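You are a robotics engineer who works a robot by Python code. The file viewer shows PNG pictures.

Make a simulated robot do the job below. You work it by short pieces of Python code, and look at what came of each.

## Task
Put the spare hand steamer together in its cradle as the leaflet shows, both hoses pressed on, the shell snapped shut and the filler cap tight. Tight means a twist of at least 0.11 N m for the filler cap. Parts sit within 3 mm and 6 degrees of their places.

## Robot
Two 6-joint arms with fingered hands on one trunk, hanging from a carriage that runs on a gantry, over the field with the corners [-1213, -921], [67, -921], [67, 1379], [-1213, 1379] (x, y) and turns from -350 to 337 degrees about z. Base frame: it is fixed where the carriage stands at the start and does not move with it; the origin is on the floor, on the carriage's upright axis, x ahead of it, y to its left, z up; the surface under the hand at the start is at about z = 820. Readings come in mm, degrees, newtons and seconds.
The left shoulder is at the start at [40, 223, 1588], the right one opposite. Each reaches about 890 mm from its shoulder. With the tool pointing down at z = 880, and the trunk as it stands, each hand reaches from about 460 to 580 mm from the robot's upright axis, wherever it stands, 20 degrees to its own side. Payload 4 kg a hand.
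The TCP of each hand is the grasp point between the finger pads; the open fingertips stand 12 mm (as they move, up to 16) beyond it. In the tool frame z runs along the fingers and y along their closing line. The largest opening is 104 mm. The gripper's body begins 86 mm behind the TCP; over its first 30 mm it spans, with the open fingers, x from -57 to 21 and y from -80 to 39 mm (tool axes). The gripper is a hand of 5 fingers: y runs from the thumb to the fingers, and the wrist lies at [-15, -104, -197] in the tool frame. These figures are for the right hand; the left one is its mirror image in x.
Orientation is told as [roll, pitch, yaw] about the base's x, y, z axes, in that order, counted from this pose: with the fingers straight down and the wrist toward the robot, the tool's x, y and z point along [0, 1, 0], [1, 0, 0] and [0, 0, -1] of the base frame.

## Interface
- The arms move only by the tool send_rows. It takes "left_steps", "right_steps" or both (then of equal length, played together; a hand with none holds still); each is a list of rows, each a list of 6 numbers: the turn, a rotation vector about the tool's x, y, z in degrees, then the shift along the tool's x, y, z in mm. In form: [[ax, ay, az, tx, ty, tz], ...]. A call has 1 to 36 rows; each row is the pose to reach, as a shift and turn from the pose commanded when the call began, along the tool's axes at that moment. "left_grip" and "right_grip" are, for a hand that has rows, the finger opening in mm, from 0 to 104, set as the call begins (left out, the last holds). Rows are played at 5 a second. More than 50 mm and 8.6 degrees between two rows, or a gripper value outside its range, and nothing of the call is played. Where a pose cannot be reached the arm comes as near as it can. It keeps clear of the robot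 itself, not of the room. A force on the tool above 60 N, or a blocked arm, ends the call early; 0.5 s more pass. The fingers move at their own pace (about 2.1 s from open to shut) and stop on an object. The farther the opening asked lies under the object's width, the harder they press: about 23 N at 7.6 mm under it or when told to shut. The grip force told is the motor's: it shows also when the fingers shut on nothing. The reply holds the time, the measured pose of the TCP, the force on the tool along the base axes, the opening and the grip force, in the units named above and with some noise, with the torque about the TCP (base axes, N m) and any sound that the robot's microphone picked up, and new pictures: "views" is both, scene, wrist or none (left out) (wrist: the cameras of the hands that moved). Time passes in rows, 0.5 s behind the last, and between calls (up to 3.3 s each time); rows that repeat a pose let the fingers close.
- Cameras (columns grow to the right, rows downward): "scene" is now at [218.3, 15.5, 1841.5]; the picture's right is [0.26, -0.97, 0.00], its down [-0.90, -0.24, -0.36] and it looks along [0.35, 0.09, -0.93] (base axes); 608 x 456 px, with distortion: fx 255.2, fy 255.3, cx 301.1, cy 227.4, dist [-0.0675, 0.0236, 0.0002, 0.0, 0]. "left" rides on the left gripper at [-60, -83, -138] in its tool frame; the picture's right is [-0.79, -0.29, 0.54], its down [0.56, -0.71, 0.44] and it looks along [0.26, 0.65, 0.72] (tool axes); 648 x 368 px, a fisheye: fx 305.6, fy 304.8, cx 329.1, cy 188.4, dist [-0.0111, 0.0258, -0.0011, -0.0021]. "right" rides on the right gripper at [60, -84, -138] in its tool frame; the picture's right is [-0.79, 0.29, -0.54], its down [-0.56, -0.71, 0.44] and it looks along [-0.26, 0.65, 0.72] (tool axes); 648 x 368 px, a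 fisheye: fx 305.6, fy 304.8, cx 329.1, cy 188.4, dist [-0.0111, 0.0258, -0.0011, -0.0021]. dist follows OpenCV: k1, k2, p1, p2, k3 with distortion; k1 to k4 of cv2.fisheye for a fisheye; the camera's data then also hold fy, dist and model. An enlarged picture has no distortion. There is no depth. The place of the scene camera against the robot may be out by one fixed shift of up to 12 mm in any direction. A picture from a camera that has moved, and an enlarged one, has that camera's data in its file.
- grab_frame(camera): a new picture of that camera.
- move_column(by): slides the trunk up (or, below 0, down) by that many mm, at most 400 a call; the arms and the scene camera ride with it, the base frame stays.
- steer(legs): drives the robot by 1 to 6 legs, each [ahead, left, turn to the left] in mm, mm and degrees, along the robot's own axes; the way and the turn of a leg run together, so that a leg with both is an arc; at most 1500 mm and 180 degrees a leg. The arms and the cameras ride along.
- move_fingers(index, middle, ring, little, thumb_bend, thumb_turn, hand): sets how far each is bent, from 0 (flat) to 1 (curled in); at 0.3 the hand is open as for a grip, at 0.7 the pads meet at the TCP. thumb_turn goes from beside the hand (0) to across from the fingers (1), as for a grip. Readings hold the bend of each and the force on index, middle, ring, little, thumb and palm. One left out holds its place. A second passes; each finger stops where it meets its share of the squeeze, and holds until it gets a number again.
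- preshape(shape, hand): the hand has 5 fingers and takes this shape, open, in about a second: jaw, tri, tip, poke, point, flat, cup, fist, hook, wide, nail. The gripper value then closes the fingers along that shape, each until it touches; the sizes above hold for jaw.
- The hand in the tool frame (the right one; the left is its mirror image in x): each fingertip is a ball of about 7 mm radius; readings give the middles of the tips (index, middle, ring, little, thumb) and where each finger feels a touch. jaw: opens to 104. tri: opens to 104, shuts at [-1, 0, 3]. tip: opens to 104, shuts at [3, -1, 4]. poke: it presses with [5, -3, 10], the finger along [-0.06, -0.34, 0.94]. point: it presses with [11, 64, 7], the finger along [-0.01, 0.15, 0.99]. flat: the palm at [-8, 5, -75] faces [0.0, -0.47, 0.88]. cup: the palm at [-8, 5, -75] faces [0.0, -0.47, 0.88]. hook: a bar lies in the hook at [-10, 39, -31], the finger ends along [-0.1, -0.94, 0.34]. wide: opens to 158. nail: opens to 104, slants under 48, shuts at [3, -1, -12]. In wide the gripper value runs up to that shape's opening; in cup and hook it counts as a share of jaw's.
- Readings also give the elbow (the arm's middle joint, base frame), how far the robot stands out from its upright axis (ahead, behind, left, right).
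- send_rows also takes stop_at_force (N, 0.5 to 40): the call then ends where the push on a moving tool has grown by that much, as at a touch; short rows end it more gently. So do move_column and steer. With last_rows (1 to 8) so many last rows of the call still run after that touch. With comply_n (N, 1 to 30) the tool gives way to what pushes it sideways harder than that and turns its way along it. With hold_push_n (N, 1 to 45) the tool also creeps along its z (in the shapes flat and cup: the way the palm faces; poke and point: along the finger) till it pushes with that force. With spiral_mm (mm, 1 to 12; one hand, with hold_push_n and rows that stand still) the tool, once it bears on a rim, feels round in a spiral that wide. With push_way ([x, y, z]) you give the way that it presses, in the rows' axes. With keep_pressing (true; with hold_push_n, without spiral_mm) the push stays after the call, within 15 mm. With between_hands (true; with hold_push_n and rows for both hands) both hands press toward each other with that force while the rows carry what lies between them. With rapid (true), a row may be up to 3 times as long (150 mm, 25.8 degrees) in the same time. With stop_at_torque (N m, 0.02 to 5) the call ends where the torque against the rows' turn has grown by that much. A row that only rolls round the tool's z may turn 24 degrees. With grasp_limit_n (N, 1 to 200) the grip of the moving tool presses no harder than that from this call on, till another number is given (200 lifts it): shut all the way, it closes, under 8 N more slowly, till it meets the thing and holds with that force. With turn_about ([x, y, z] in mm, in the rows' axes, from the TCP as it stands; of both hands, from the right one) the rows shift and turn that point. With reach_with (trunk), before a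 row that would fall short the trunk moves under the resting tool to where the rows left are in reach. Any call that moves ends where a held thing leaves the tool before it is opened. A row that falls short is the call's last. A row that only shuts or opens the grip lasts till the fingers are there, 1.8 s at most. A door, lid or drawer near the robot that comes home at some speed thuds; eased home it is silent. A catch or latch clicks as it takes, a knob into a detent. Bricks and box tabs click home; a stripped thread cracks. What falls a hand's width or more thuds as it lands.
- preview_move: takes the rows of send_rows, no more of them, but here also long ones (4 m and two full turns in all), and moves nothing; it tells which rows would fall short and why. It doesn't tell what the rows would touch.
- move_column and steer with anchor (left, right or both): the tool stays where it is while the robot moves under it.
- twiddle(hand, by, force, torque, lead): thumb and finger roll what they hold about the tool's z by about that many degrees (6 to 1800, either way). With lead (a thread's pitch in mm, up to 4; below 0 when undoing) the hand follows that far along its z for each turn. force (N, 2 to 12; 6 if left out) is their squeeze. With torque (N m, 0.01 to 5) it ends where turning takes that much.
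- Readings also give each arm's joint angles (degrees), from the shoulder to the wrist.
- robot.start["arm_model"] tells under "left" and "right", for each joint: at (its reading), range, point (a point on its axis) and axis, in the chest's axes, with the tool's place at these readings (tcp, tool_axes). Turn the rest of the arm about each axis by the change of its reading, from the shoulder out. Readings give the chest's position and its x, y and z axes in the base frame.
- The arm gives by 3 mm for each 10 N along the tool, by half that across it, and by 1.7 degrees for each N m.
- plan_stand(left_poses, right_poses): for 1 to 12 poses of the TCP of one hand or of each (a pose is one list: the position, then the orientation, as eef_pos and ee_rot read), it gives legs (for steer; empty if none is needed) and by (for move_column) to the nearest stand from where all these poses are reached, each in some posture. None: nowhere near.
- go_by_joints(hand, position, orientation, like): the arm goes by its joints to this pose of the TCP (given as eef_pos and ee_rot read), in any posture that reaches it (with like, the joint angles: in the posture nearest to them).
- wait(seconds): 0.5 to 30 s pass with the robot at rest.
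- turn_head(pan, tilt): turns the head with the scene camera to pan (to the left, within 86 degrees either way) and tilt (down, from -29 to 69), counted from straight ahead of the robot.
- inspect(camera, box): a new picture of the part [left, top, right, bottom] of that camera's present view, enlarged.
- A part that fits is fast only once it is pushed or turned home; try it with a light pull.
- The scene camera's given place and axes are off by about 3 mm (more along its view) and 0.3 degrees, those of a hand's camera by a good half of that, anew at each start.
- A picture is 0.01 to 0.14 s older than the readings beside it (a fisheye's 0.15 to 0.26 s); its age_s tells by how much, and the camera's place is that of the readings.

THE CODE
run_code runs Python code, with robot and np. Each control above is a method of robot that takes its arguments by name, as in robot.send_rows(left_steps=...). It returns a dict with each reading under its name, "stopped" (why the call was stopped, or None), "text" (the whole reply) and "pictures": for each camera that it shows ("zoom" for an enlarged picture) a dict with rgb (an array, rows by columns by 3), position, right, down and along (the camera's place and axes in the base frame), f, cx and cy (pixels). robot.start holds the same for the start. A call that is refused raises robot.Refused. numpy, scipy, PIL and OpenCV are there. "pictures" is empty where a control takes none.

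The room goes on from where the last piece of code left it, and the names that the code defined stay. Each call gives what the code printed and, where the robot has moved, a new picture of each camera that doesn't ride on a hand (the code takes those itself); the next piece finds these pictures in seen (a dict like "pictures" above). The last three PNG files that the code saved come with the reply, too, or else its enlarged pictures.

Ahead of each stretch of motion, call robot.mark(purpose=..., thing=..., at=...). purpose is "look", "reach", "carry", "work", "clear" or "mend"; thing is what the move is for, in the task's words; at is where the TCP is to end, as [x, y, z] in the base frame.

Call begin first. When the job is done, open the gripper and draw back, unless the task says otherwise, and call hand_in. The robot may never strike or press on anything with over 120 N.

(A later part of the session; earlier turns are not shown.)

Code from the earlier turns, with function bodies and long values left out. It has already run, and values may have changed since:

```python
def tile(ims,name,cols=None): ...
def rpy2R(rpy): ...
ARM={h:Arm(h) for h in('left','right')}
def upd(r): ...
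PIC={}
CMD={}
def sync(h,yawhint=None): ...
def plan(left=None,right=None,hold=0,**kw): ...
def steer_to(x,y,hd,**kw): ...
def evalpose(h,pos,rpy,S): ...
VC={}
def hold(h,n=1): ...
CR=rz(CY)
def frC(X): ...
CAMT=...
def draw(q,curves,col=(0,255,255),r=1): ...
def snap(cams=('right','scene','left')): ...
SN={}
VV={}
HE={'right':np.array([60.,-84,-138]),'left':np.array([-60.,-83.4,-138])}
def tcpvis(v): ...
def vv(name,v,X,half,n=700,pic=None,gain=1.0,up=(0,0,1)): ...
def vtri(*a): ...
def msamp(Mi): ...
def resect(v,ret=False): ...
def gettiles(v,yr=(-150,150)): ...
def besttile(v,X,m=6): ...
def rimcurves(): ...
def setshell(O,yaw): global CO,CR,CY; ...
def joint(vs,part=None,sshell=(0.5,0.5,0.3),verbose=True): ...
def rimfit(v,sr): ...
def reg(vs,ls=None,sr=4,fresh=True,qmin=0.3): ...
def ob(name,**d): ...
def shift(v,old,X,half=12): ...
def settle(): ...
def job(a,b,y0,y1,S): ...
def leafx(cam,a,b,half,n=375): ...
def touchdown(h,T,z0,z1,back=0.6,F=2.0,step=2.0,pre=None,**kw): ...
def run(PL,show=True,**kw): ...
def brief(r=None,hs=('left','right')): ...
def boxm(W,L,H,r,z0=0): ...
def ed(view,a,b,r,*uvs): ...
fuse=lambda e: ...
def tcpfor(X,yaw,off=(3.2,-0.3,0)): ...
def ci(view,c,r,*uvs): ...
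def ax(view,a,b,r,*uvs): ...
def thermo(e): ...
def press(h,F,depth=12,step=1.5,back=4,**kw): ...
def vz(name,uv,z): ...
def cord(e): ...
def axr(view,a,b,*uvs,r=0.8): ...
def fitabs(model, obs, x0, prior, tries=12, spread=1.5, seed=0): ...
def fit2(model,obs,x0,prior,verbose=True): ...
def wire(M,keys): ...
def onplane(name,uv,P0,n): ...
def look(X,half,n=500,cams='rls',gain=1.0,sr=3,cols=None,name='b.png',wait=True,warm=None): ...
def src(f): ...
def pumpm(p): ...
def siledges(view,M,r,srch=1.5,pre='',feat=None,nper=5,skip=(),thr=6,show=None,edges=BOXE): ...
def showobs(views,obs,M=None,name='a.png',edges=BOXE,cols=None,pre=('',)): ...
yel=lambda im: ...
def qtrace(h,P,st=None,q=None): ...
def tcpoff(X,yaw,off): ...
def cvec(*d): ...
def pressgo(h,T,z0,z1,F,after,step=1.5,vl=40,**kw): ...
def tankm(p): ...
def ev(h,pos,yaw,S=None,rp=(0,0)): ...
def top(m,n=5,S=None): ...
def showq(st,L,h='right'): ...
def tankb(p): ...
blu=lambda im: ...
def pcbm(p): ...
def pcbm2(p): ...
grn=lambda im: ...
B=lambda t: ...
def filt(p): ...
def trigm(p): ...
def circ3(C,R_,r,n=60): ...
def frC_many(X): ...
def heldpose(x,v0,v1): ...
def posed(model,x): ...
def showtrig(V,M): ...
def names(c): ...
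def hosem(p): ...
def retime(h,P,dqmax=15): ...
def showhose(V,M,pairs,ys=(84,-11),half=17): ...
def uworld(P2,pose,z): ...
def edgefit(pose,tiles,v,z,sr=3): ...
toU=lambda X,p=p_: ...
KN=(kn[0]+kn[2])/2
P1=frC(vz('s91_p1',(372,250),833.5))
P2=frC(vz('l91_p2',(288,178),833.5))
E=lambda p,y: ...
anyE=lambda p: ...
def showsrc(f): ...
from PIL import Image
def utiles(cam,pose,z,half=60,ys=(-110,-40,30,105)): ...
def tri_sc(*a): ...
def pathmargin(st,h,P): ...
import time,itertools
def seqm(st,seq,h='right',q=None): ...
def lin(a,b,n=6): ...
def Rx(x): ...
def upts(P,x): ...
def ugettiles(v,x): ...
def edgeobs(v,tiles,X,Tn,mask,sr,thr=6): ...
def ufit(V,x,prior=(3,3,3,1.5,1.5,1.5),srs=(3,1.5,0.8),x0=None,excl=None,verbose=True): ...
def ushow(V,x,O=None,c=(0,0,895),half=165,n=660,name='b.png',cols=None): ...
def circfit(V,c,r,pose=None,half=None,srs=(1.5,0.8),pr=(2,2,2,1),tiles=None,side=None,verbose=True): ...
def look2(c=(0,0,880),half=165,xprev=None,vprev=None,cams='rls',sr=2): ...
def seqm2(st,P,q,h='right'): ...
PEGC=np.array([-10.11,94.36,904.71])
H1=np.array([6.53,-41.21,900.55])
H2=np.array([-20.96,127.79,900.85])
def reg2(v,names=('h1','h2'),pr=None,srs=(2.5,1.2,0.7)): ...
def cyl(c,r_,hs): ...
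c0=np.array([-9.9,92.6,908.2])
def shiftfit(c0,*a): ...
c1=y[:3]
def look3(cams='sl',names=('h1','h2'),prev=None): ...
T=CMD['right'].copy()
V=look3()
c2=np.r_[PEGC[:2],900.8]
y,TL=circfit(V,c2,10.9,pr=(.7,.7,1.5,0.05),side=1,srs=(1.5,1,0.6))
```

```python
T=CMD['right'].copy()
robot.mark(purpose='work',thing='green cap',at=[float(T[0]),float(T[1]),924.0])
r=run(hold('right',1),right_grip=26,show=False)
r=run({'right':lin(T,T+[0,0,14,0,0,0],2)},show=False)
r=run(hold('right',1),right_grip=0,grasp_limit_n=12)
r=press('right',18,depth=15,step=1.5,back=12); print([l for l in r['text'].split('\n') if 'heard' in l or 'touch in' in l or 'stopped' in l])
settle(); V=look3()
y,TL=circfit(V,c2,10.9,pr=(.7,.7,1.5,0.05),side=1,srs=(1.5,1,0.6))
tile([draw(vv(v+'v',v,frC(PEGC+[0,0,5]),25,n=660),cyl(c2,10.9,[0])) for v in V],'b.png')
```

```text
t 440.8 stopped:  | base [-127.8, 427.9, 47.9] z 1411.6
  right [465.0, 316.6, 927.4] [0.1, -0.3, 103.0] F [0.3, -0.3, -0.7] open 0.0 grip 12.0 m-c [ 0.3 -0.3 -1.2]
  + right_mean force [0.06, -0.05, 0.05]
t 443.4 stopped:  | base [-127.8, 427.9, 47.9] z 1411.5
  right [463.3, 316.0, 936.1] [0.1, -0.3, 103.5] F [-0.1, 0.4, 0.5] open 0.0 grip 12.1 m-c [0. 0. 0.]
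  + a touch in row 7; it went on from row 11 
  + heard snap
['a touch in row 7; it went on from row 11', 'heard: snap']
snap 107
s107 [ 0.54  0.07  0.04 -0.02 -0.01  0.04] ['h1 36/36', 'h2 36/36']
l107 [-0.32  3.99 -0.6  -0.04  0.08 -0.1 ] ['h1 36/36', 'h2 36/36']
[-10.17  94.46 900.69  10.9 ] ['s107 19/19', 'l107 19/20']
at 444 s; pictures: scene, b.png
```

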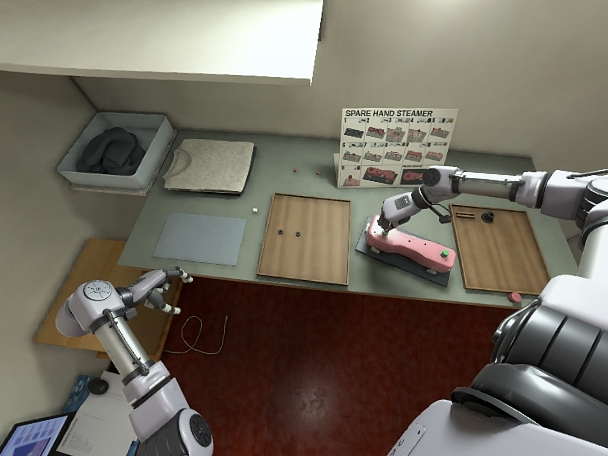

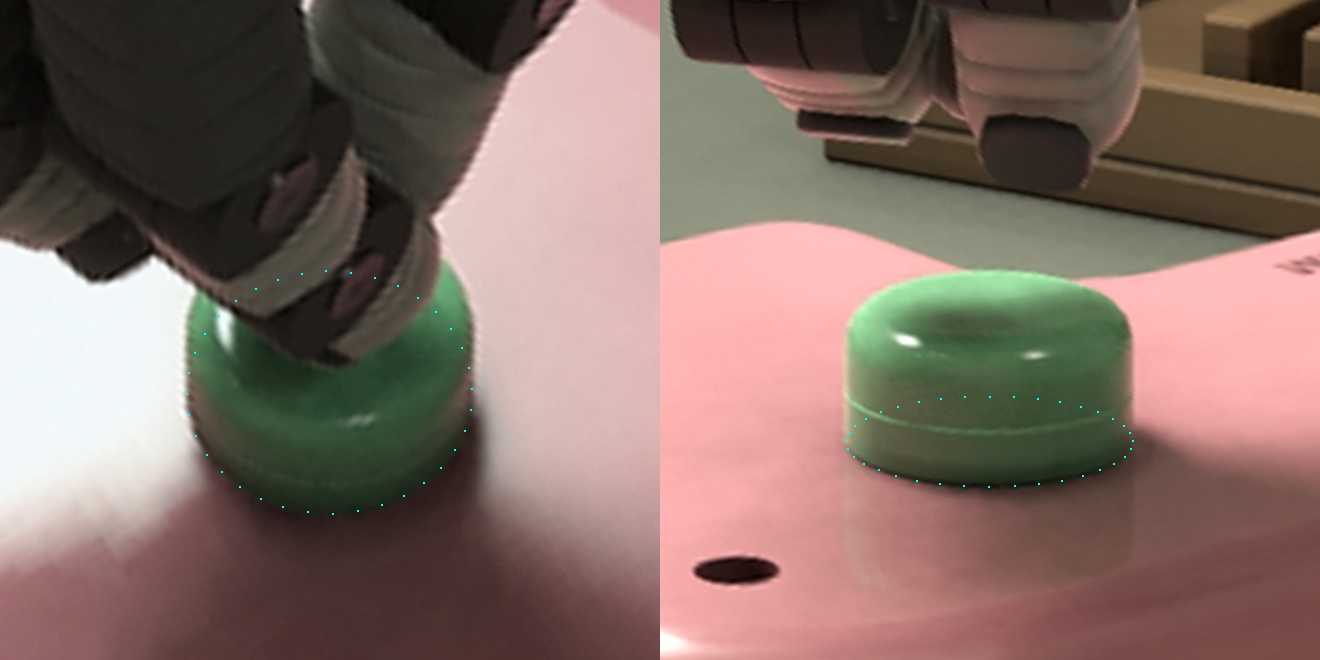

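```python
STEM=np.array([-5.3,11.0,904])
ims=[vv(v+'st',v,frC(STEM),8,n=480) for v in V]
ims+=[vv(v+'kn',v,np.array([553.8,789.4,826]),16,n=480) if v[0]=='s' else None for v in V][:1]
z=robot.inspect(camera='scene',box=[356,160,436,190])['pictures']['zoom']
tile(ims,'b.png'); Image.fromarray(z['rgb']).resize((z['rgb'].shape[1]*3,z['rgb'].shape[0]*3),Image.LANCZOS).save('a.png')
print([k for k in PIC if 'kn' in k])
```

```text
['s1_knob', 's2_knob', 's9_knob', 'r9_knob', 'l91_kn', 's91_kn', 's107kn']
at 444 s; pictures: b.png, a.png
```

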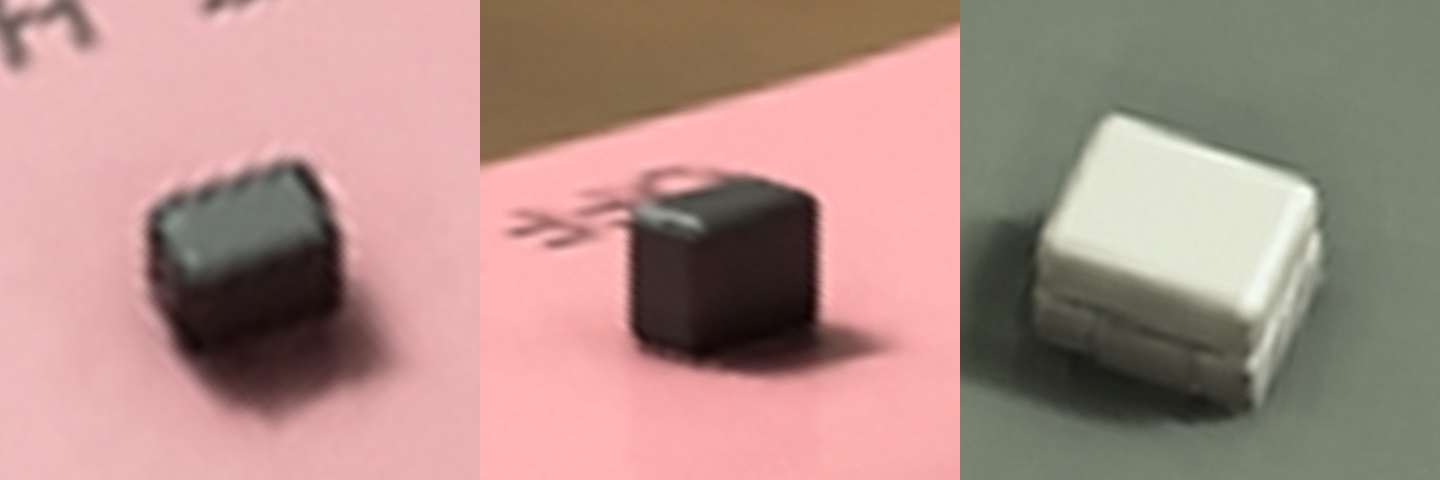

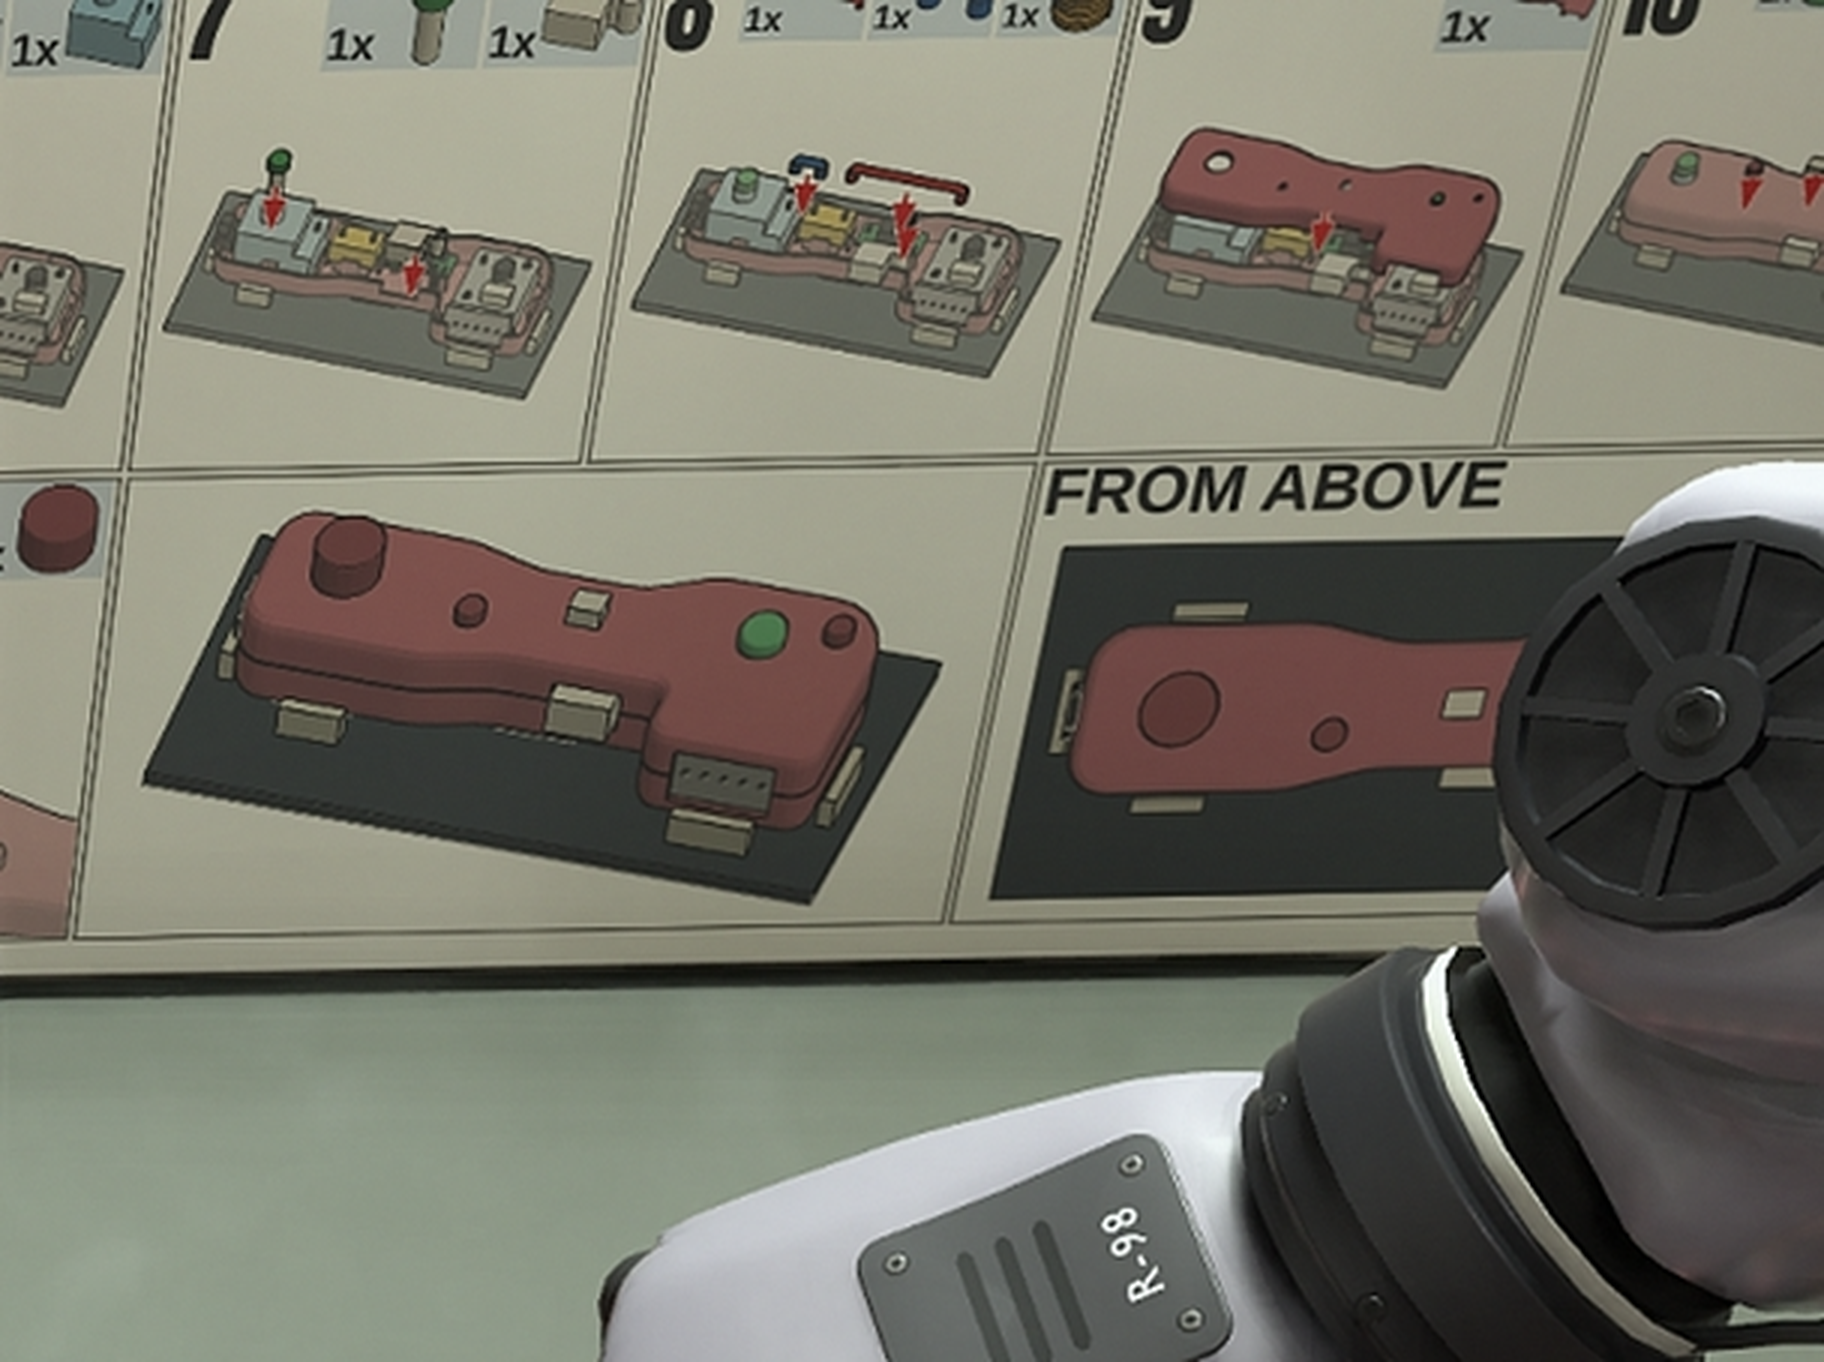

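```python
STEM,_=vtri(('s107st',(244,220)),('l107st',(245,204))); print(STEM,_)
print(vtri(('s107st',(195,352)),('l107st',(215,358))),vtri(('s107st',(342,308)),('l107st',(340,327))))
print(KN,P1,P2)
# leaflet as points
b0=np.array([695,479,821.]); b1=np.array([754,60,821.]); eb=(b1-b0)/np.linalg.norm(b1-b0); nb=np.array([-eb[1],eb[0],0]); nb*=np.sign(nb[0])
LEAF=np.array([b0+eb*s+nb*0.58*z+[0,0,z] for s in np.arange(0,424,10) for z in np.arange(0,262,10)])
def boxd(Q,lo,hi): return np.linalg.norm(np.maximum(np.maximum(lo-Q,Q-hi),0),axis=1)
def segd(Q,a,b):
    a=np.array(a,float); b=np.array(b,float); t=np.clip((Q-a)@(b-a)/((b-a)@(b-a)),0,1); return np.linalg.norm(Q-a-t[:,None]*(b-a),axis=1)
def handclear(h,w,PTS=LEAF):
    Q=(PTS-w[:3])@rpy2R(w[3:]); 
    if h=='left': Q=Q*[-1,1,1]
    d=[boxd(Q,np.array([-58,-25,-129]),np.array([24,42,-35])),boxd(Q,np.array([-57,-80,-116]),np.array([21,39,-86])),boxd(Q,np.array([-12,-45,-86]),np.array([20,42,12])),segd(Q,[-15,-40,-120],[-15,-104,-197])-42,np.linalg.norm(Q-[-15,-104,-240],axis=1)-75,np.linalg.norm(Q-[60,-84,-138],axis=1)-24]
    return min(x.min() for x in d)
for h in('right','left'):
    print(h,[(y,round(handclear(h,np.r_[P1[:2],835,0,0,y]))) for y in range(-120,121,15)])
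S13=np.array([(x,y,hd,z) for x in(-60,-20,20,55) for y in range(100,901,50) for hd in range(-70,71,10) for z in(1370,1411,1450,1490)],float); print(len(S13))
```

```text
[ -5.4   10.86 905.23] [0.02 0.02]
(array([ -6.72,  13.29, 900.61]), array([0.19, 0.19])) (array([ -7.01,   7.98, 900.68]), array([0., 0.]))
[553.84 789.44 831.5 ] [761.16 560.52 833.5 ] [764.77 658.67 833.5 ]
right [(-120, 24), (-105, 23), (-90, 28), (-75, 23), (-60, 11), (-45, 4), (-30, 1), (-15, 6), (0, 12), (15, 11), (30, 2), (45, -1), (60, -10), (75, -20), (90, -30), (105, -38), (120, -59)]
left [(-120, 11), (-105, 21), (-90, 28), (-75, 27), (-60, 24), (-45, 24), (-30, 29), (-15, 38), (0, 46), (15, 45), (30, 34), (45, 13), (60, -9), (75, -14), (90, -7), (105, -20), (120, -35)]
4080
at 444 s; pictures: none, as the robot has not moved
```

```python
t0=time.time()
STEMB=frC(STEM); H1B=frC(H1); H2B=frC(H2)
def anyyaw(h,pos,yaws,S):
    M=np.array([ev(h,pos,y,S) for y in yaws]); return M.max(0),np.array(yaws)[M.argmax(0)]
RES={}
for h in('right','left'):
    sg=1 if h=='right' else -1
    S=S13[(S13[:,1]>=550)&(S13[:,2]>=-10)&(S13[:,2]<=50)] if h=='right' else S13[(S13[:,1]<=650)&(S13[:,2]<=20)]
    RES[h+'S']=S
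    ok1=[y for y in range(-120,121,15) if handclear(h,np.r_[P1[:2],835,0,0,y])>=10]
    R={}
    R['P1']=anyyaw(h,np.r_[P1[:2],835],ok1,S); R['P2']=anyyaw(h,np.r_[P2[:2],835],list(range(-120,121,20)),S)
    R['h1']=anyyaw(h,np.r_[H1B[:2],912],list(range(-180,181,20)),S); R['h2']=anyyaw(h,np.r_[H2B[:2],912],list(range(-180,181,20)),S)
    for nm,a0,sk in(('12',3,16),('16',93,14)):
        R['kp'+nm]=anyyaw(h,np.r_[KN[:2],833],[a0-sg*sk+d for d in(-180,0,180) if abs(a0-sg*sk+d)<200],S)
        R['kq'+nm]=anyyaw(h,np.r_[STEMB[:2],913],[a0-22-sg*sk+d for d in(-180,0,180) if abs(a0-22-sg*sk+d)<200],S)
    RES[h]=R
    mp=np.min([R[k][0] for k in('P1','P2','h1','h2')],0); mk=np.maximum(np.minimum(R['kp12'][0],R['kq12'][0]),np.minimum(R['kp16'][0],R['kq16'][0]))
    print(h,'plugs',top(mp,4,S)); print(h,'knob',top(mk,4,S)); m=np.minimum(mp,mk); print(h,'all',top(m,6,S))
    j=m.argmax(); print({k:(round(v[0][j]),int(v[1][j])) for k,v in R.items()}); print(time.time()-t0)
```

```text
right plugs [((55, 900, 10, 1370), 23), ((55, 750, 20, 1411), 23), ((55, 900, 20, 1411), 22), ((55, 850, 10, 1370), 21)]
right knob [((55, 900, 20, 1490), 33), ((20, 900, 20, 1450), 31), ((-60, 850, 30, 1450), 31), ((-20, 850, 30, 1490), 28)]
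right all [((55, 900, 10, 1370), 18), ((55, 850, 20, 1450), 13), ((55, 800, 20, 1450), 11), ((55, 850, 10, 1370), 9), ((55, 850, 10, 1411), 8), ((55, 750, 20, 1450), 6)]
{'P1': (23, 0), 'P2': (27, 0), 'h1': (27, -120), 'h2': (35, 80), 'kp12': (-17, -13), 'kq12': (-99, -35), 'kp16': (21, 79), 'kq16': (18, -123)}
15.91179895401001
left plugs [((-60, 650, -70, 1370), 35), ((-60, 600, -70, 1370), 33), ((-20, 650, -70, 1411), 32), ((-20, 500, -70, 1411), 32)]
left knob [((-20, 300, -40, 1450), 25), ((-60, 400, -50, 1450), 25), ((-60, 350, -40, 1411), 25), ((-60, 350, -50, 1450), 25)]
left all [((-60, 500, -50, 1411), 16), ((55, 250, -40, 1450), 15), ((20, 300, -40, 1411), 15), ((-20, 450, -50, 1450), 14), ((55, 350, -50, 1490), 13), ((20, 250, -40, 1411), 13)]
{'P1': (17, -15), 'P2': (16, 0), 'h1': (21, -120), 'h2': (34, -100), 'kp12': (-99, -161), 'kq12': (-14, -3), 'kp16': (16, 107), 'kq16': (20, -95)}
52.474355697631836
at 444 s; pictures: none, as the robot has not moved
```

```python
print(HE,{k:(np.round(v[0],1)) for k,v in CAMT.items()})
FC=np.array([303,-130,840.]); NECK=frC([-5.5,-105,925])
def yawrange(h,pos,S,yaws):
    return np.array([np.minimum(evalpose(h,np.array(pos,float),(0,0,y),S)[0],evalpose(h,np.array(pos,float)+[0,0,30],(0,0,y),S)[0]) for y in yaws])
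t0=time.time()
S14=np.array([(x,y,hd,z) for x in(-100,-60,-20,20,55) for y in range(250,601,50) for hd in range(-70,-29,5) for z in(1411,1450)],float)
R={}; h='left'; S=S14
R['P1']=anyyaw(h,np.r_[P1[:2],835],list(range(-105,31,15)),S); R['P2']=anyyaw(h,np.r_[P2[:2],835],list(range(-105,61,15)),S)
R['h1']=anyyaw(h,np.r_[H1B[:2],912],list(range(-165,31,15)),S); R['h2']=anyyaw(h,np.r_[H2B[:2],912],list(range(-165,31,15)),S)
R['kp16']=anyyaw(h,np.r_[KN[:2],833],[107,-73],S); R['kq16']=anyyaw(h,np.r_[STEMB[:2],913],[85,-95],S)
R['kp12']=anyyaw(h,np.r_[KN[:2],833],[19,-161],S); R['kq12']=anyyaw(h,np.r_[STEMB[:2],913],[-3,-183],S)
R['fc']=anyyaw('right',FC,list(range(-140,61,20)),S)
YW=list(range(-160,101,20)); M=yawrange('right',NECK,S,YW); R['neck']=(M.max(0),np.array(YW)[M.argmax(0)]); nrange=(M>8).sum(0)*20
mk=np.maximum(np.minimum(R['kp12'][0],R['kq12'][0]),np.minimum(R['kp16'][0],R['kq16'][0]))
m=np.min([R[k][0] for k in('P1','P2','h1','h2','fc','neck')]+[mk],0)
for j in np.argsort(-m)[:12]: print(S[j],round(m[j]),nrange[j],{k:(round(v[0][j]),int(v[1][j])) for k,v in R.items()})
print(time.time()-t0)
```

```text
{'right': array([  60.,  -84., -138.]), 'left': array([ -60. ,  -83.4, -138. ])} {'left': array([ -60.6,  -82.8, -138.7]), 'right': array([  62.9,  -84.4, -138.4])}
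[ -20.  500.  -45. 1411.] 1 0 {'P1': (26, 0), 'P2': (28, 15), 'h1': (10, -135), 'h2': (28, -90), 'kp16': (9, 107), 'kq16': (2, -95), 'kp12': (16, -161), 'kq12': (-99, -3), 'fc': (9, -40), 'neck': (1, 60)}
[ -20.  450.  -40. 1411.] -2 0 {'P1': (24, 0), 'P2': (23, 15), 'h1': (5, -135), 'h2': (27, -90), 'kp16': (12, -73), 'kq16': (1, -95), 'kp12': (9, 19), 'kq12': (-99, -3), 'fc': (27, 0), 'neck': (-2, 80)}
[ -20.  500.  -40. 1450.] -5 0 {'P1': (-3, -15), 'P2': (4, 0), 'h1': (6, -135), 'h2': (21, -105), 'kp16': (22, -73), 'kq16': (-5, -95), 'kp12': (26, 19), 'kq12': (-99, -3), 'fc': (-3, -40), 'neck': (6, 60)}
[  20.  500.  -45. 1450.] -5 0 {'P1': (27, 15), 'P2': (27, 30), 'h1': (7, -165), 'h2': (24, -105), 'kp16': (12, 107), 'kq16': (-5, -95), 'kp12': (22, -161), 'kq12': (-99, -3), 'fc': (8, -40), 'neck': (-2, 60)}
[ -20.  450.  -40. 1450.] -6 0 {'P1': (6, -15), 'P2': (-1, 0), 'h1': (9, -150), 'h2': (28, -90), 'kp16': (29, -73), 'kq16': (2, -95), 'kp12': (19, 19), 'kq12': (-99, -3), 'fc': (20, -20), 'neck': (-6, 60)}
[ -20.  500.  -40. 1411.] -6 0 {'P1': (22, -30), 'P2': (23, 15), 'h1': (8, -150), 'h2': (18, -105), 'kp16': (15, -73), 'kq16': (-6, -95), 'kp12': (21, 19), 'kq12': (-99, -3), 'fc': (22, -40), 'neck': (4, 60)}
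[  20.  450.  -40. 1450.] -7 0 {'P1': (24, 15), 'P2': (21, 30), 'h1': (1, -165), 'h2': (24, -105), 'kp16': (18, -73), 'kq16': (-7, -95), 'kp12': (15, 19), 'kq12': (-99, -3), 'fc': (26, 0), 'neck': (-5, 80)}
[  20.  500.  -45. 1411.] -7 0 {'P1': (38, 15), 'P2': (40, 30), 'h1': (3, -150), 'h2': (21, -105), 'kp16': (10, 107), 'kq16': (-7, -95), 'kp12': (23, -161), 'kq12': (-99, -3), 'fc': (22, -20), 'neck': (2, 80)}
[ -20.  450.  -35. 1411.] -8 0 {'P1': (19, -15), 'P2': (18, 0), 'h1': (3, -165), 'h2': (19, -90), 'kp16': (28, -73), 'kq16': (-8, -95), 'kp12': (24, 19), 'kq12': (-99, -3), 'fc': (32, 0), 'neck': (2, 100)}
[ -20.  400.  -30. 1411.] -8 0 {'P1': (8, 0), 'P2': (-4, 0), 'h1': (-2, -150), 'h2': (20, -90), 'kp16': (31, -73), 'kq16': (-8, -95), 'kp12': (23, 19), 'kq12': (-99, -3), 'fc': (36, 20), 'neck': (-2, 100)}
[  55.  500.  -50. 1450.] -8 0 {'P1': (39, 30), 'P2': (38, 45), 'h1': (3, -165), 'h2': (24, -105), 'kp16': (4, 107), 'kq16': (-6, -95), 'kp12': (27, -161), 'kq12': (-99, -3), 'fc': (11, -40), 'neck': (-8, 60)}
[  20.  450.  -40. 1411.] -9 0 {'P1': (35, 15), 'P2': (36, 30), 'h1': (-2, -150), 'h2': (22, -90), 'kp16': (12, 107), 'kq16': (-9, -95), 'kp12': (16, -161), 'kq12': (-99, -3), 'fc': (30, 0), 'neck': (-4, 100)}
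17.981805324554443
at 444 s; pictures: none, as the robot has not moved
```

```python
t0=time.time()
S15=np.array([(x,y,hd,z) for x in(-100,-60,-20,20,55) for y in range(200,551,50) for hd in range(-70,-29,5) for z in(1411,1450)],float); S=S15; h='left'
R={}
R['P1']=anyyaw(h,np.r_[P1[:2],835],list(range(-105,31,15)),S); R['P2']=anyyaw(h,np.r_[P2[:2],835],list(range(-105,61,15)),S)
R['h1']=anyyaw(h,np.r_[H1B[:2],912],list(range(-135,1,15)),S); R['h2']=anyyaw(h,np.r_[H2B[:2],912],list(range(-135,1,15)),S)
R['kp']=anyyaw(h,np.r_[KN[:2],833],[-73],S); R['kq']=anyyaw(h,np.r_[STEMB[:2],913],[-95],S)
R['kp2']=anyyaw(h,np.r_[KN[:2],833],[19],S); R['kq2']=anyyaw(h,np.r_[STEMB[:2],913],[-3],S)
mk=np.maximum(np.minimum(R['kp'][0],R['kq'][0]),np.minimum(R['kp2'][0],R['kq2'][0]))
m=np.min([R[k][0] for k in('P1','P2','h1','h2')]+[mk],0)
for j in np.argsort(-m)[:10]: print(S[j],round(m[j]),{k:(round(v[0][j]),int(v[1][j])) for k,v in R.items()})
def table(h,st,pts,yaws):
    print(st,'yaws',yaws)
    for nm,p in pts:
        out=[]
        for y in yaws:
            m_,Q=evalpose(h,np.array(p,float),(0,0,y),np.array([st],float)); out.append('%3d/%d%4d'%(m_[0],ARM[h].margin(Q[0]).argmin(),Q[0][4]))
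        print('%-4s'%nm,' |'.join(out))
pts=[('kn',np.r_[KN[:2],833]),('P1',np.r_[P1[:2],835]),('P2',np.r_[P2[:2],835]),('stem',np.r_[STEMB[:2],913]),('h1',np.r_[H1B[:2],912]),('h2',np.r_[H2B[:2],912])]
table('left',tuple(S[m.argmax()]),pts,list(range(-150,61,20)))
print(time.time()-t0)
```

```text
[ -20.  450.  -45. 1450.] 10 {'P1': (14, 0), 'P2': (10, 15), 'h1': (12, -135), 'h2': (32, -105), 'kp': (14, -73), 'kq': (11, -95), 'kp2': (12, 19), 'kq2': (-99, -3)}
[ -60.  500.  -45. 1411.] 6 {'P1': (6, -15), 'P2': (8, 0), 'h1': (16, -135), 'h2': (31, -90), 'kp': (13, -73), 'kq': (11, -95), 'kp2': (14, 19), 'kq2': (-99, -3)}
[ -20.  400.  -40. 1411.] 6 {'P1': (24, 15), 'P2': (20, 15), 'h1': (6, -120), 'h2': (27, -105), 'kp': (13, -73), 'kq': (11, -95), 'kp2': (-99, 19), 'kq2': (-99, -3)}
[ -20.  500.  -45. 1450.] 3 {'P1': (13, -15), 'P2': (12, 0), 'h1': (10, -135), 'h2': (28, -105), 'kp': (18, -73), 'kq': (3, -95), 'kp2': (19, 19), 'kq2': (-99, -3)}
[ -60.  450.  -45. 1411.] 2 {'P1': (10, 0), 'P2': (2, 0), 'h1': (17, -120), 'h2': (30, -90), 'kp': (11, -73), 'kq': (19, -95), 'kp2': (1, 19), 'kq2': (-18, -3)}
[  20.  350.  -40. 1411.] 2 {'P1': (37, 30), 'P2': (29, 30), 'h1': (6, -120), 'h2': (22, -120), 'kp': (2, -73), 'kq': (15, -95), 'kp2': (-99, 19), 'kq2': (-99, -3)}
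[ -20.  450.  -40. 1411.] 1 {'P1': (24, 0), 'P2': (23, 15), 'h1': (5, -135), 'h2': (27, -90), 'kp': (12, -73), 'kq': (1, -95), 'kp2': (9, 19), 'kq2': (-99, -3)}
[ -20.  400.  -35. 1411.] 1 {'P1': (20, -15), 'P2': (14, 0), 'h1': (1, -135), 'h2': (26, -90), 'kp': (31, -73), 'kq': (1, -95), 'kp2': (15, 19), 'kq2': (-99, -3)}
[  55.  300.  -40. 1411.] 1 {'P1': (38, 30), 'P2': (37, 45), 'h1': (6, -120), 'h2': (18, -135), 'kp': (1, -73), 'kq': (12, -95), 'kp2': (-99, 19), 'kq2': (-99, -3)}
[  55.  350.  -40. 1450.] 0 {'P1': (34, 30), 'P2': (28, 45), 'h1': (0, -135), 'h2': (22, -120), 'kp': (8, -73), 'kq': (6, -95), 'kp2': (-99, 19), 'kq2': (-99, -3)}
(np.float64(-20.0), np.float64(450.0), np.float64(-45.0), np.float64(1450.0)) yaws [-150, -130, -110, -90, -70, -50, -30, -10, 10, 30, 50]
kn   -99/2 -94 |-99/2 -93 |-99/2 -84 | 14/2 -67 | 30/3 -47 | 11/4 -26 |-28/4  13 |-99/4  -6 |  7/4 -22 | 26/4 -41 | 32/0 -57
P1   -99/2-106 |-99/2-101 |-99/2 -93 |-99/2 -77 |-99/2 -59 |-99/2 -42 | 10/2 -30 | 12/4 -27 | 13/2 -32 |  0/2 -38 |-99/2 -55
P2   -99/4-115 |-99/4-114 |-99/2-104 |-99/2 -86 |-99/2 -69 |-99/2 -51 |-99/2 -33 |  9/4 -24 | 11/2 -26 |  2/2 -32 |-99/2 -42
stem  11/4-103 | 17/1 -94 | 15/1 -84 | 10/1 -74 |  2/1 -65 | -7/1 -58 |-14/1 -54 |-18/1 -57 |-99/1 -66 |-99/1 -79 |-18/1 -91
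h1    15/1 -98 | 11/1 -90 |  7/1 -81 |  1/1 -71 | -5/1 -62 |-13/1 -55 |-19/1 -52 |-99/1 -57 |-99/1 -67 |-99/1 -79 |-99/1 -90
h2     8/4-106 | 21/4 -93 | 34/4 -80 | 38/2 -70 | 29/1 -63 | 18/1 -59 |  7/1 -57 |  0/1 -60 | -5/1 -67 | -7/1 -78 | -6/1 -91
10.321263313293457
at 444 s; pictures: none, as the robot has not moved
```

```python
for st_ in [(-80,750,20,1411),(-40,800,25,1450),(55,750,20,1411),(55,800,20,1450),(55,650,20,1411),(55,550,15,1411),(55,450,30,1411)]:
    table('right',st_,pts,list(range(-120,141,20)))
```

```text
(-80, 750, 20, 1411) yaws [-120, -100, -80, -60, -40, -20, 0, 20, 40, 60, 80, 100, 120, 140]
kn   -99/2-105 |-99/2 -97 |-99/1 -83 |-99/2 -57 |  2/2 -59 |  0/1 -50 |  0/1 -43 |  3/1 -42 | 10/1 -47 | 18/1 -55 | 16/2 -61 |-99/2 -66 |-99/2 -77 |-99/2 -86
P1   -99/2 -95 |-99/2 -84 |-99/2 -72 |-99/2 -53 |-99/2 -34 |-99/2 -39 |-99/2 -24 |-99/2 -29 |-99/2 -40 |-99/2 -56 |-99/2 -72 |-99/2 -85 |-99/2 -95 |-99/2-101
P2   -99/2 -98 |-99/2 -88 |-99/2 -62 |-99/2 -60 |-99/2 -26 |-99/2 -12 |-99/2 -35 |-99/2 -27 |-99/2 -35 |-99/2 -49 |-99/2 -64 |-99/2 -78 |-99/2 -89 |-99/2 -97
stem  11/4-103 | 20/4 -94 | 32/4 -82 | 42/0 -67 | 32/0 -48 | 13/4 -28 | -3/4 -11 | -3/4 -11 | 22/4 -37 | 38/2 -62 | 21/2 -85 |-99/2-100 |-99/2-104 |-99/4-115
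h1    17/4 -97 | 26/4 -88 | 39/4 -75 | 37/0 -58 | 23/4 -38 |  3/4 -18 | -9/4  -5 |-99/4  33 | 34/4 -49 | 10/2 -77 |-99/2 -96 |-99/2-109 |-99/2-109 |-99/2-109
h2     3/4-111 | 11/4-103 | 20/4 -94 | 32/4 -82 | 45/2 -68 | 37/4 -52 | 22/4 -37 | 13/4 -28 | 18/4 -33 | 37/4 -52 | 41/4 -73 | 22/4 -92 |  9/4-105 |  2/4-112
(-40, 800, 25, 1450) yaws [-120, -100, -80, -60, -40, -20, 0, 20, 40, 60, 80, 100, 120, 140]
kn   -99/2 -99 |-99/2 -91 |-99/2 -69 |  5/1 -70 |  1/1 -61 |  3/1 -50 |  7/1 -42 | 12/1 -41 | 18/1 -46 | 25/1 -54 | 30/1 -64 | 19/2 -72 |-99/2 -74 |-99/2 -83
P1   -99/2 -91 |-99/2 -80 |-99/2 -68 |-99/2 -55 |-99/2 -43 |-99/2 -33 |-99/2 -20 |-99/2 -26 |-99/2 -42 |-99/2 -59 |-99/2 -75 |-99/2 -89 |-99/2 -98 |-99/2-103
P2   -99/2 -94 |-99/2 -84 |-99/2 -72 |-99/2 -45 |-99/2 -31 |-99/2 -36 |-99/2 -30 |-99/2 -22 |-99/2 -34 |-99/2 -50 |-99/2 -66 |-99/2 -80 |-99/2 -91 |-99/2 -98
stem  24/4 -90 | 34/4 -80 | 31/0 -65 | 20/0 -48 | 12/0 -29 |-10/4  -4 |-99/4   2 |-44/4  29 |-99/4  34 | 11/2 -70 |-99/2 -91 |-99/2-103 |-99/2-110 |-99/2-108
h1    31/4 -83 | 41/0 -72 | 29/0 -57 | 19/0 -39 |  5/4 -20 |-99/4   4 |-33/4  18 |-61/4  46 |-99/4  46 |-99/2 -82 |-99/2 -82 |-99/4-114 |-99/2-115 |-99/2-109
h2    10/4-104 | 18/4 -96 | 30/4 -84 | 37/0 -69 | 28/0 -52 | 18/4 -33 |  0/4 -14 |-11/4  -3 |  5/4 -20 | 28/4 -43 | 42/2 -65 | 30/4 -84 | 17/4 -97 |  9/4-105
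(55, 750, 20, 1411) yaws [-120, -100, -80, -60, -40, -20, 0, 20, 40, 60, 80, 100, 120, 140]
kn   -99/2 -91 | -8/1 -95 |-99/1 -89 |-99/1 -78 |-99/1 -65 |-99/1 -54 |-18/1 -46 |-14/1 -47 | -7/1 -54 |  0/1 -64 |  6/1 -74 |  9/1 -84 | 11/1 -92 | 14/1 -98
P1   -99/2 -96 |-99/2 -86 |-99/2 -73 |-10/2 -54 | 15/2 -51 | 25/2 -44 | 26/4 -41 | 28/4 -43 | 23/2 -49 |-99/2 -56 |-99/2 -68 |-99/2 -81 |-99/2 -91 |-99/2 -98
P2   -99/2-100 |-99/2 -91 |-99/2 -78 |-99/2 -50 | -5/2 -48 | 14/2 -43 | 22/2 -39 | 25/4 -40 | 20/2 -45 |-99/2 -56 |-99/2 -62 |-99/2 -75 |-99/2 -86 |-99/2 -94
stem  16/4 -98 | 22/0 -87 |  3/0 -68 |-99/0 -60 |-99/0 -37 |-99/0 -30 |-99/5 -26 |-99/4   6 |-99/4  23 |-99/0 -48 |  5/3 -52 | 28/0 -67 | 32/4 -82 | 21/4 -93
h1    14/5 -84 |-99/0 -68 |-99/0 -65 |-99/0 -49 |-99/0 -29 |-99/0 -46 |-99/4   2 |-99/4  14 |-99/4  32 |-99/3 -52 | 20/3 -66 | 34/4 -80 | 22/4 -92 | 15/4 -99
h2   -99/4-115 |  5/4-109 | 17/4 -97 | 28/2 -82 | 20/0 -64 |  7/0 -45 |-99/4 -19 |-99/4   0 |-99/4   3 |-99/3 -29 | 12/3 -33 | 30/0 -55 | 37/4 -77 | 19/4 -95
(55, 800, 20, 1450) yaws [-120, -100, -80, -60, -40, -20, 0, 20, 40, 60, 80, 100, 120, 140]
kn   -99/2 -85 | -4/1 -89 |-11/1 -83 |-13/1 -73 |-13/1 -61 |-11/1 -49 | -8/1 -42 | -3/1 -42 |  3/1 -49 | 11/1 -59 | 16/1 -69 | 17/1 -80 | 18/1 -88 | 21/1 -93
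P1   -99/2 -91 |-99/2 -81 |-99/2 -68 |-99/2 -38 | -6/2 -36 | 10/2 -32 | 15/4 -30 | 12/2 -33 |-99/2 -43 |-99/2 -55 |-99/2 -69 |-99/2 -83 |-99/2 -92 |-99/2 -98
P2   -99/2 -95 |-99/2 -85 |-99/2 -73 |-99/2 -50 |-99/2 -35 | -1/2 -31 |  9/2 -28 | 11/2 -31 |-99/2 -39 |-99/2 -47 |-99/2 -62 |-99/2 -75 |-99/2 -86 |-99/2 -93
stem  24/4 -90 | 28/0 -79 | 17/0 -65 |  7/0 -48 |-99/0 -30 |-99/0 -37 |-99/4   0 |-99/4  20 |-56/4  41 | 17/3 -54 | 30/2 -71 | 24/2 -87 | 18/4 -96 | 12/5-102
h1    30/5 -82 | 24/0 -69 | 12/0 -54 |  3/0 -37 |-99/0 -20 |-99/4  -7 |-99/4  29 |-48/4  33 |-73/4  58 | 11/2 -73 |-99/2 -91 |-99/2-100 |-99/2-107 |-99/2-105
h2     6/4-108 | 16/4 -98 | 29/4 -85 | 27/0 -70 | 19/0 -53 | 11/0 -33 | -1/4 -13 |-99/4   4 |-99/4  11 | 15/4 -30 | 30/0 -49 | 41/0 -69 | 28/4 -86 | 15/4 -99
(55, 650, 20, 1411) yaws [-120, -100, -80, -60, -40, -20, 0, 20, 40, 60, 80, 100, 120, 140]
kn   -99/1-107 |-99/1-100 |-99/2 -79 |-99/1 -78 |-99/1 -68 |-99/1 -55 |-99/1 -45 |-99/1 -41 |-99/1 -47 |-15/1 -56 | -9/1 -67 | -2/1 -76 |  4/1 -82 |-99/2 -81
P1   -99/2-100 |-99/2 -91 |-99/2 -78 |-99/2 -51 | -1/2 -50 | 15/2 -44 | 24/2 -39 | 25/4 -40 | 22/2 -46 |-99/2 -49 |-99/2 -61 |-99/2 -74 |-99/2 -86 |-99/2 -94
P2   -99/2-104 |-99/2 -96 |-99/2 -82 |-99/2 -55 |-99/2 -45 |-99/2 -34 |  1/2 -32 |  9/2 -32 |  2/2 -35 |-99/2 -43 |-99/2 -56 |-99/2 -69 |-99/2 -81 |-99/2 -90
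stem -99/4-115 |  7/4-107 | 19/4 -95 | 22/0 -79 | 10/0 -61 |-99/0 -45 |-99/0 -30 |-99/4 -12 |-99/4   4 |-99/4  22 |-99/0 -34 | 19/0 -47 | 33/0 -69 | 26/4 -88
h1     7/4-107 | 16/4 -98 | 20/0 -84 |  6/0 -67 |-99/0 -50 |-99/0 -28 |-99/0 -38 |-99/4   3 |-99/4  19 |-99/3 -34 |-99/3 -45 | 19/0 -55 | 32/0 -72 | 27/4 -87
h2   -99/4-115 |  0/4-114 | 13/4-101 | 26/4 -88 | 24/2 -75 | 22/2 -62 | 22/2 -47 | 17/4 -32 |  5/4 -20 |  0/4 -14 | 18/4 -33 | 36/2 -58 | 33/4 -81 | 13/4-101
(55, 550, 15, 1411) yaws [-120, -100, -80, -60, -40, -20, 0, 20, 40, 60, 80, 100, 120, 140]
kn   -99/1-113 |-99/2 -97 |-99/2 -72 |-99/2 -70 |-99/2 -63 |-99/2 -57 |-99/1 -45 |-99/1 -36 |-99/1 -37 |-99/1 -43 |-99/1 -50 |-99/2 -40 |-99/1 -72 |-99/1 -82
P1   -99/2-105 |-99/2 -96 |-99/2 -72 |-99/2 -46 |-99/2 -39 |-99/2 -27 |-99/2 -19 |-99/2 -22 |-99/2 -37 |-99/2 -43 |-99/2 -55 |-99/2 -68 |-99/2 -80 |-99/2 -89
P2   -99/4-109 |-99/1-101 |-99/1 -83 |-99/2 -65 |-99/2 -49 |-99/2 -43 |-99/2 -19 |-99/2 -33 |-99/2 -36 |-99/2 -45 |-99/2 -47 |-99/2 -62 |-99/2 -74 |-99/2 -84
stem -99/4-115 |  3/4-111 | 16/4 -98 | 26/1 -86 | 24/2 -73 | 21/2 -61 | 21/2 -48 | 20/4 -35 | 11/4 -26 | 11/4 -26 | 29/4 -44 | 36/2 -68 | 25/4 -89 |  6/4-108
h1   -99/4-115 |  4/4-110 | 16/4 -98 | 27/2 -84 | 24/2 -70 | 22/0 -53 | 14/0 -35 |  0/4 -15 |-14/4   0 | -5/4  -9 | 20/4 -35 | 38/0 -62 | 30/4 -84 | 11/4-103
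h2   -99/4-115 | -4/1-108 | -7/1 -94 | -8/1 -81 | -5/1 -71 |  2/1 -65 | 14/1 -62 | 20/2 -61 | 20/2 -61 | 22/2 -64 | 26/2 -74 | 25/4 -89 |  9/4-105 |-99/4-115
(55, 450, 30, 1411) yaws [-120, -100, -80, -60, -40, -20, 0, 20, 40, 60, 80, 100, 120, 140]
kn   -99/1-113 |-99/1-112 |-99/2 -93 |-99/2 -65 |-99/2 -75 |-99/2 -57 |-99/2 -43 |-99/1 -35 |-99/1 -30 |-99/1 -33 | -2/1 -38 |-99/1 -52 |-99/1 -65 |-99/1 -77
P1   -99/2-106 |-99/2 -99 |-99/2 -89 |-99/2 -64 |-99/2 -40 |-99/2 -35 | -1/2 -34 |  9/2 -32 | 10/2 -35 |-99/2 -33 |-99/2 -51 |-99/2 -64 |-99/2 -76 |-99/2 -87
P2   -99/5-109 |-99/2-103 |-99/2 -93 |-99/2 -67 |-99/2 -53 |-99/2 -46 |-99/2 -27 |-99/2 -34 |-99/2 -34 |-99/2 -40 |-99/2 -45 |-99/2 -58 |-99/2 -71 |-99/2 -83
stem -99/4-115 |-99/4-115 |  9/4-105 | 14/1 -91 | 18/1 -77 | 17/2 -65 | 16/2 -52 | 12/0 -39 |  7/0 -26 |  0/4 -14 |-99/4  -4 |  5/4 -20 | 26/2 -53 | 28/2 -79
h1   -99/4-115 |-99/4-115 |  9/4-105 | 21/2 -91 | 18/2 -76 | 14/0 -60 |  5/0 -44 |-99/0 -27 |-99/4  -8 |-99/4  -2 |-99/4   8 |-99/3 -22 |  9/0 -31 | 26/0 -63
h2   -99/4-115 |-99/1-115 | -9/1-102 |-12/1 -88 |-12/1 -75 | -8/1 -65 |  0/1 -61 | 14/1 -59 | 15/2 -58 | 15/2 -58 | 18/2 -62 | 22/2 -72 | 26/4 -88 |  8/4-106
at 444 s; pictures: none, as the robot has not moved
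```

```python
S16=np.array([(x,y,hd,1411) for x in range(-160,56,30) for y in range(650,901,25) for hd in range(5,41,5)],float); S=S16
m=np.minimum(ev('right',np.r_[KN[:2],833],79,S),ev('right',np.r_[STEMB[:2],913],57,S)); print('16',top(m,6,S))
m=np.minimum(ev('right',np.r_[KN[:2],833],-13,S),ev('right',np.r_[STEMB[:2],913],-35,S)); print('12',top(m,6,S))
S17=np.array([(x,y,hd,1411) for x in (20,40,55) for y in range(600,901,25) for hd in range(5,41,5)],float); S=S17
R={'P1':anyyaw('right',np.r_[P1[:2],835],[0,10],S),'P2':anyyaw('right',np.r_[P2[:2],835],[10,20,30],S),'h1':anyyaw('right',np.r_[H1B[:2],912],[70,80,90,100,110],S),'h2':anyyaw('right',np.r_[H2B[:2],912],[70,80,90,100,110],S)}
m=np.min([v[0] for v in R.values()],0)
for j in np.argsort(-m)[:6]: print(S[j],round(m[j]),{k:(round(v[0][j]),int(v[1][j])) for k,v in R.items()})
```

```text
16 [((-70, 775, 20, 1411), 25), ((-70, 750, 20, 1411), 23), ((-100, 775, 25, 1411), 22), ((-70, 800, 20, 1411), 22), ((20, 850, 15, 1411), 20), ((-70, 800, 15, 1411), 18)]
12 [((-160, 900, 20, 1411), 18), ((-130, 875, 20, 1411), 17), ((-130, 900, 20, 1411), 16), ((-130, 900, 15, 1411), 15), ((-130, 850, 20, 1411), 14), ((-160, 875, 20, 1411), 14)]
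[  55.  800.   15. 1411.] 20 {'P1': (24, 10), 'P2': (20, 10), 'h1': (20, 70), 'h2': (36, 100)}
[  40.  750.   20. 1411.] 18 {'P1': (24, 10), 'P2': (18, 20), 'h1': (24, 100), 'h2': (27, 110)}
[  40.  775.   20. 1411.] 18 {'P1': (24, 10), 'P2': (20, 20), 'h1': (18, 100), 'h2': (25, 110)}
[  55.  775.   15. 1411.] 17 {'P1': (24, 10), 'P2': (17, 20), 'h1': (27, 90), 'h2': (36, 100)}
[  40.  725.   20. 1411.] 15 {'P1': (24, 10), 'P2': (15, 20), 'h1': (26, 110), 'h2': (30, 110)}
[  55.  750.   15. 1411.] 15 {'P1': (24, 10), 'P2': (15, 20), 'h1': (27, 100), 'h2': (37, 100)}
at 444 s; pictures: none, as the robot has not moved
```

```python
T=CMD['right'].copy(); robot.mark(purpose='clear',thing='green cap',at=[float(T[0]),float(T[1]),965.0])
run(plan(right=[T+[0,0,30,0,0,0]]),grasp_limit_n=200,right_grip=20)
robot.mark(purpose='reach',thing='white knob',at=[float(KN[0]),float(KN[1]),833.0])
r=steer_to(-70,765,20)
upd(robot.preshape(shape='tip',hand='right')); sync('right'); sync('left'); brief()
k=snap(); V=[c+str(k) for c in 'srl']
for v in V:
    if v[0]!='r': reg2(v,srs=(3,1.5,0.7))
tile([vv(V[0]+'kn',V[0],KN-[0,0,5],16,n=480),vv(V[0]+'st',V[0],frC(STEM),16,n=480),vv(V[2]+'st',V[2],frC(STEM),16,n=480)],'b.png')
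```

```text
t 445.0 stopped:  | base [-127.8, 427.9, 47.9] z 1410.6
  right [464.7, 316.9, 962.3] [0.1, -0.3, 103.6] F [0.7, 0.2, 1.0] open 20.9 grip 0.0 m-c [ 1.4  0.9 -3.8]
  + right hand out of reach, approached as far as the arm can row 1 (row 1: joint 4 at its end (1 is at the shoulder); short by 5.0 mm and 0.0 degrees)
t 447.5 stopped:  | base [-72.7, 765.6, 19.9] z 1410.6
  left [418.9, 1033.3, 974.2] [-28.0, 3.7, -28.1] F [-0.3, 0.1, 0.1] open 71.8 grip 0.0 m-c [0. 0. 0.]
  right [398.5, 385.7, 961.6] [0.2, -0.3, 75.4] F [-0.7, 0.5, -0.1] open 21.2 grip 0.1 m-c [0. 0. 0.]
t 448.4 stopped:  | base [-72.6, 766.1, 19.9] z 1410.6
  left [419.1, 1033.5, 974.0] [-28.0, 3.7, -28.1] F [0.5, 0.5, -0.3] open 71.8 grip 0.1 m-c [0. 0. 0.]
  right [398.5, 385.8, 961.7] [0.1, -0.3, 75.4] F [0.4, -0.7, 0.0] open 95.8 grip 0.1 m-c [0. 0. 0.]
snap 108
s108 [ 0.62  0.22  0.06  0.02 -0.09  0.08] ['h1 36/36']
l108 [ 1.16  1.17 -0.77 -0.01 -0.01 -0.04] ['h1 36/36', 'h2 36/36']
at 449 s; pictures: scene, b.png
```

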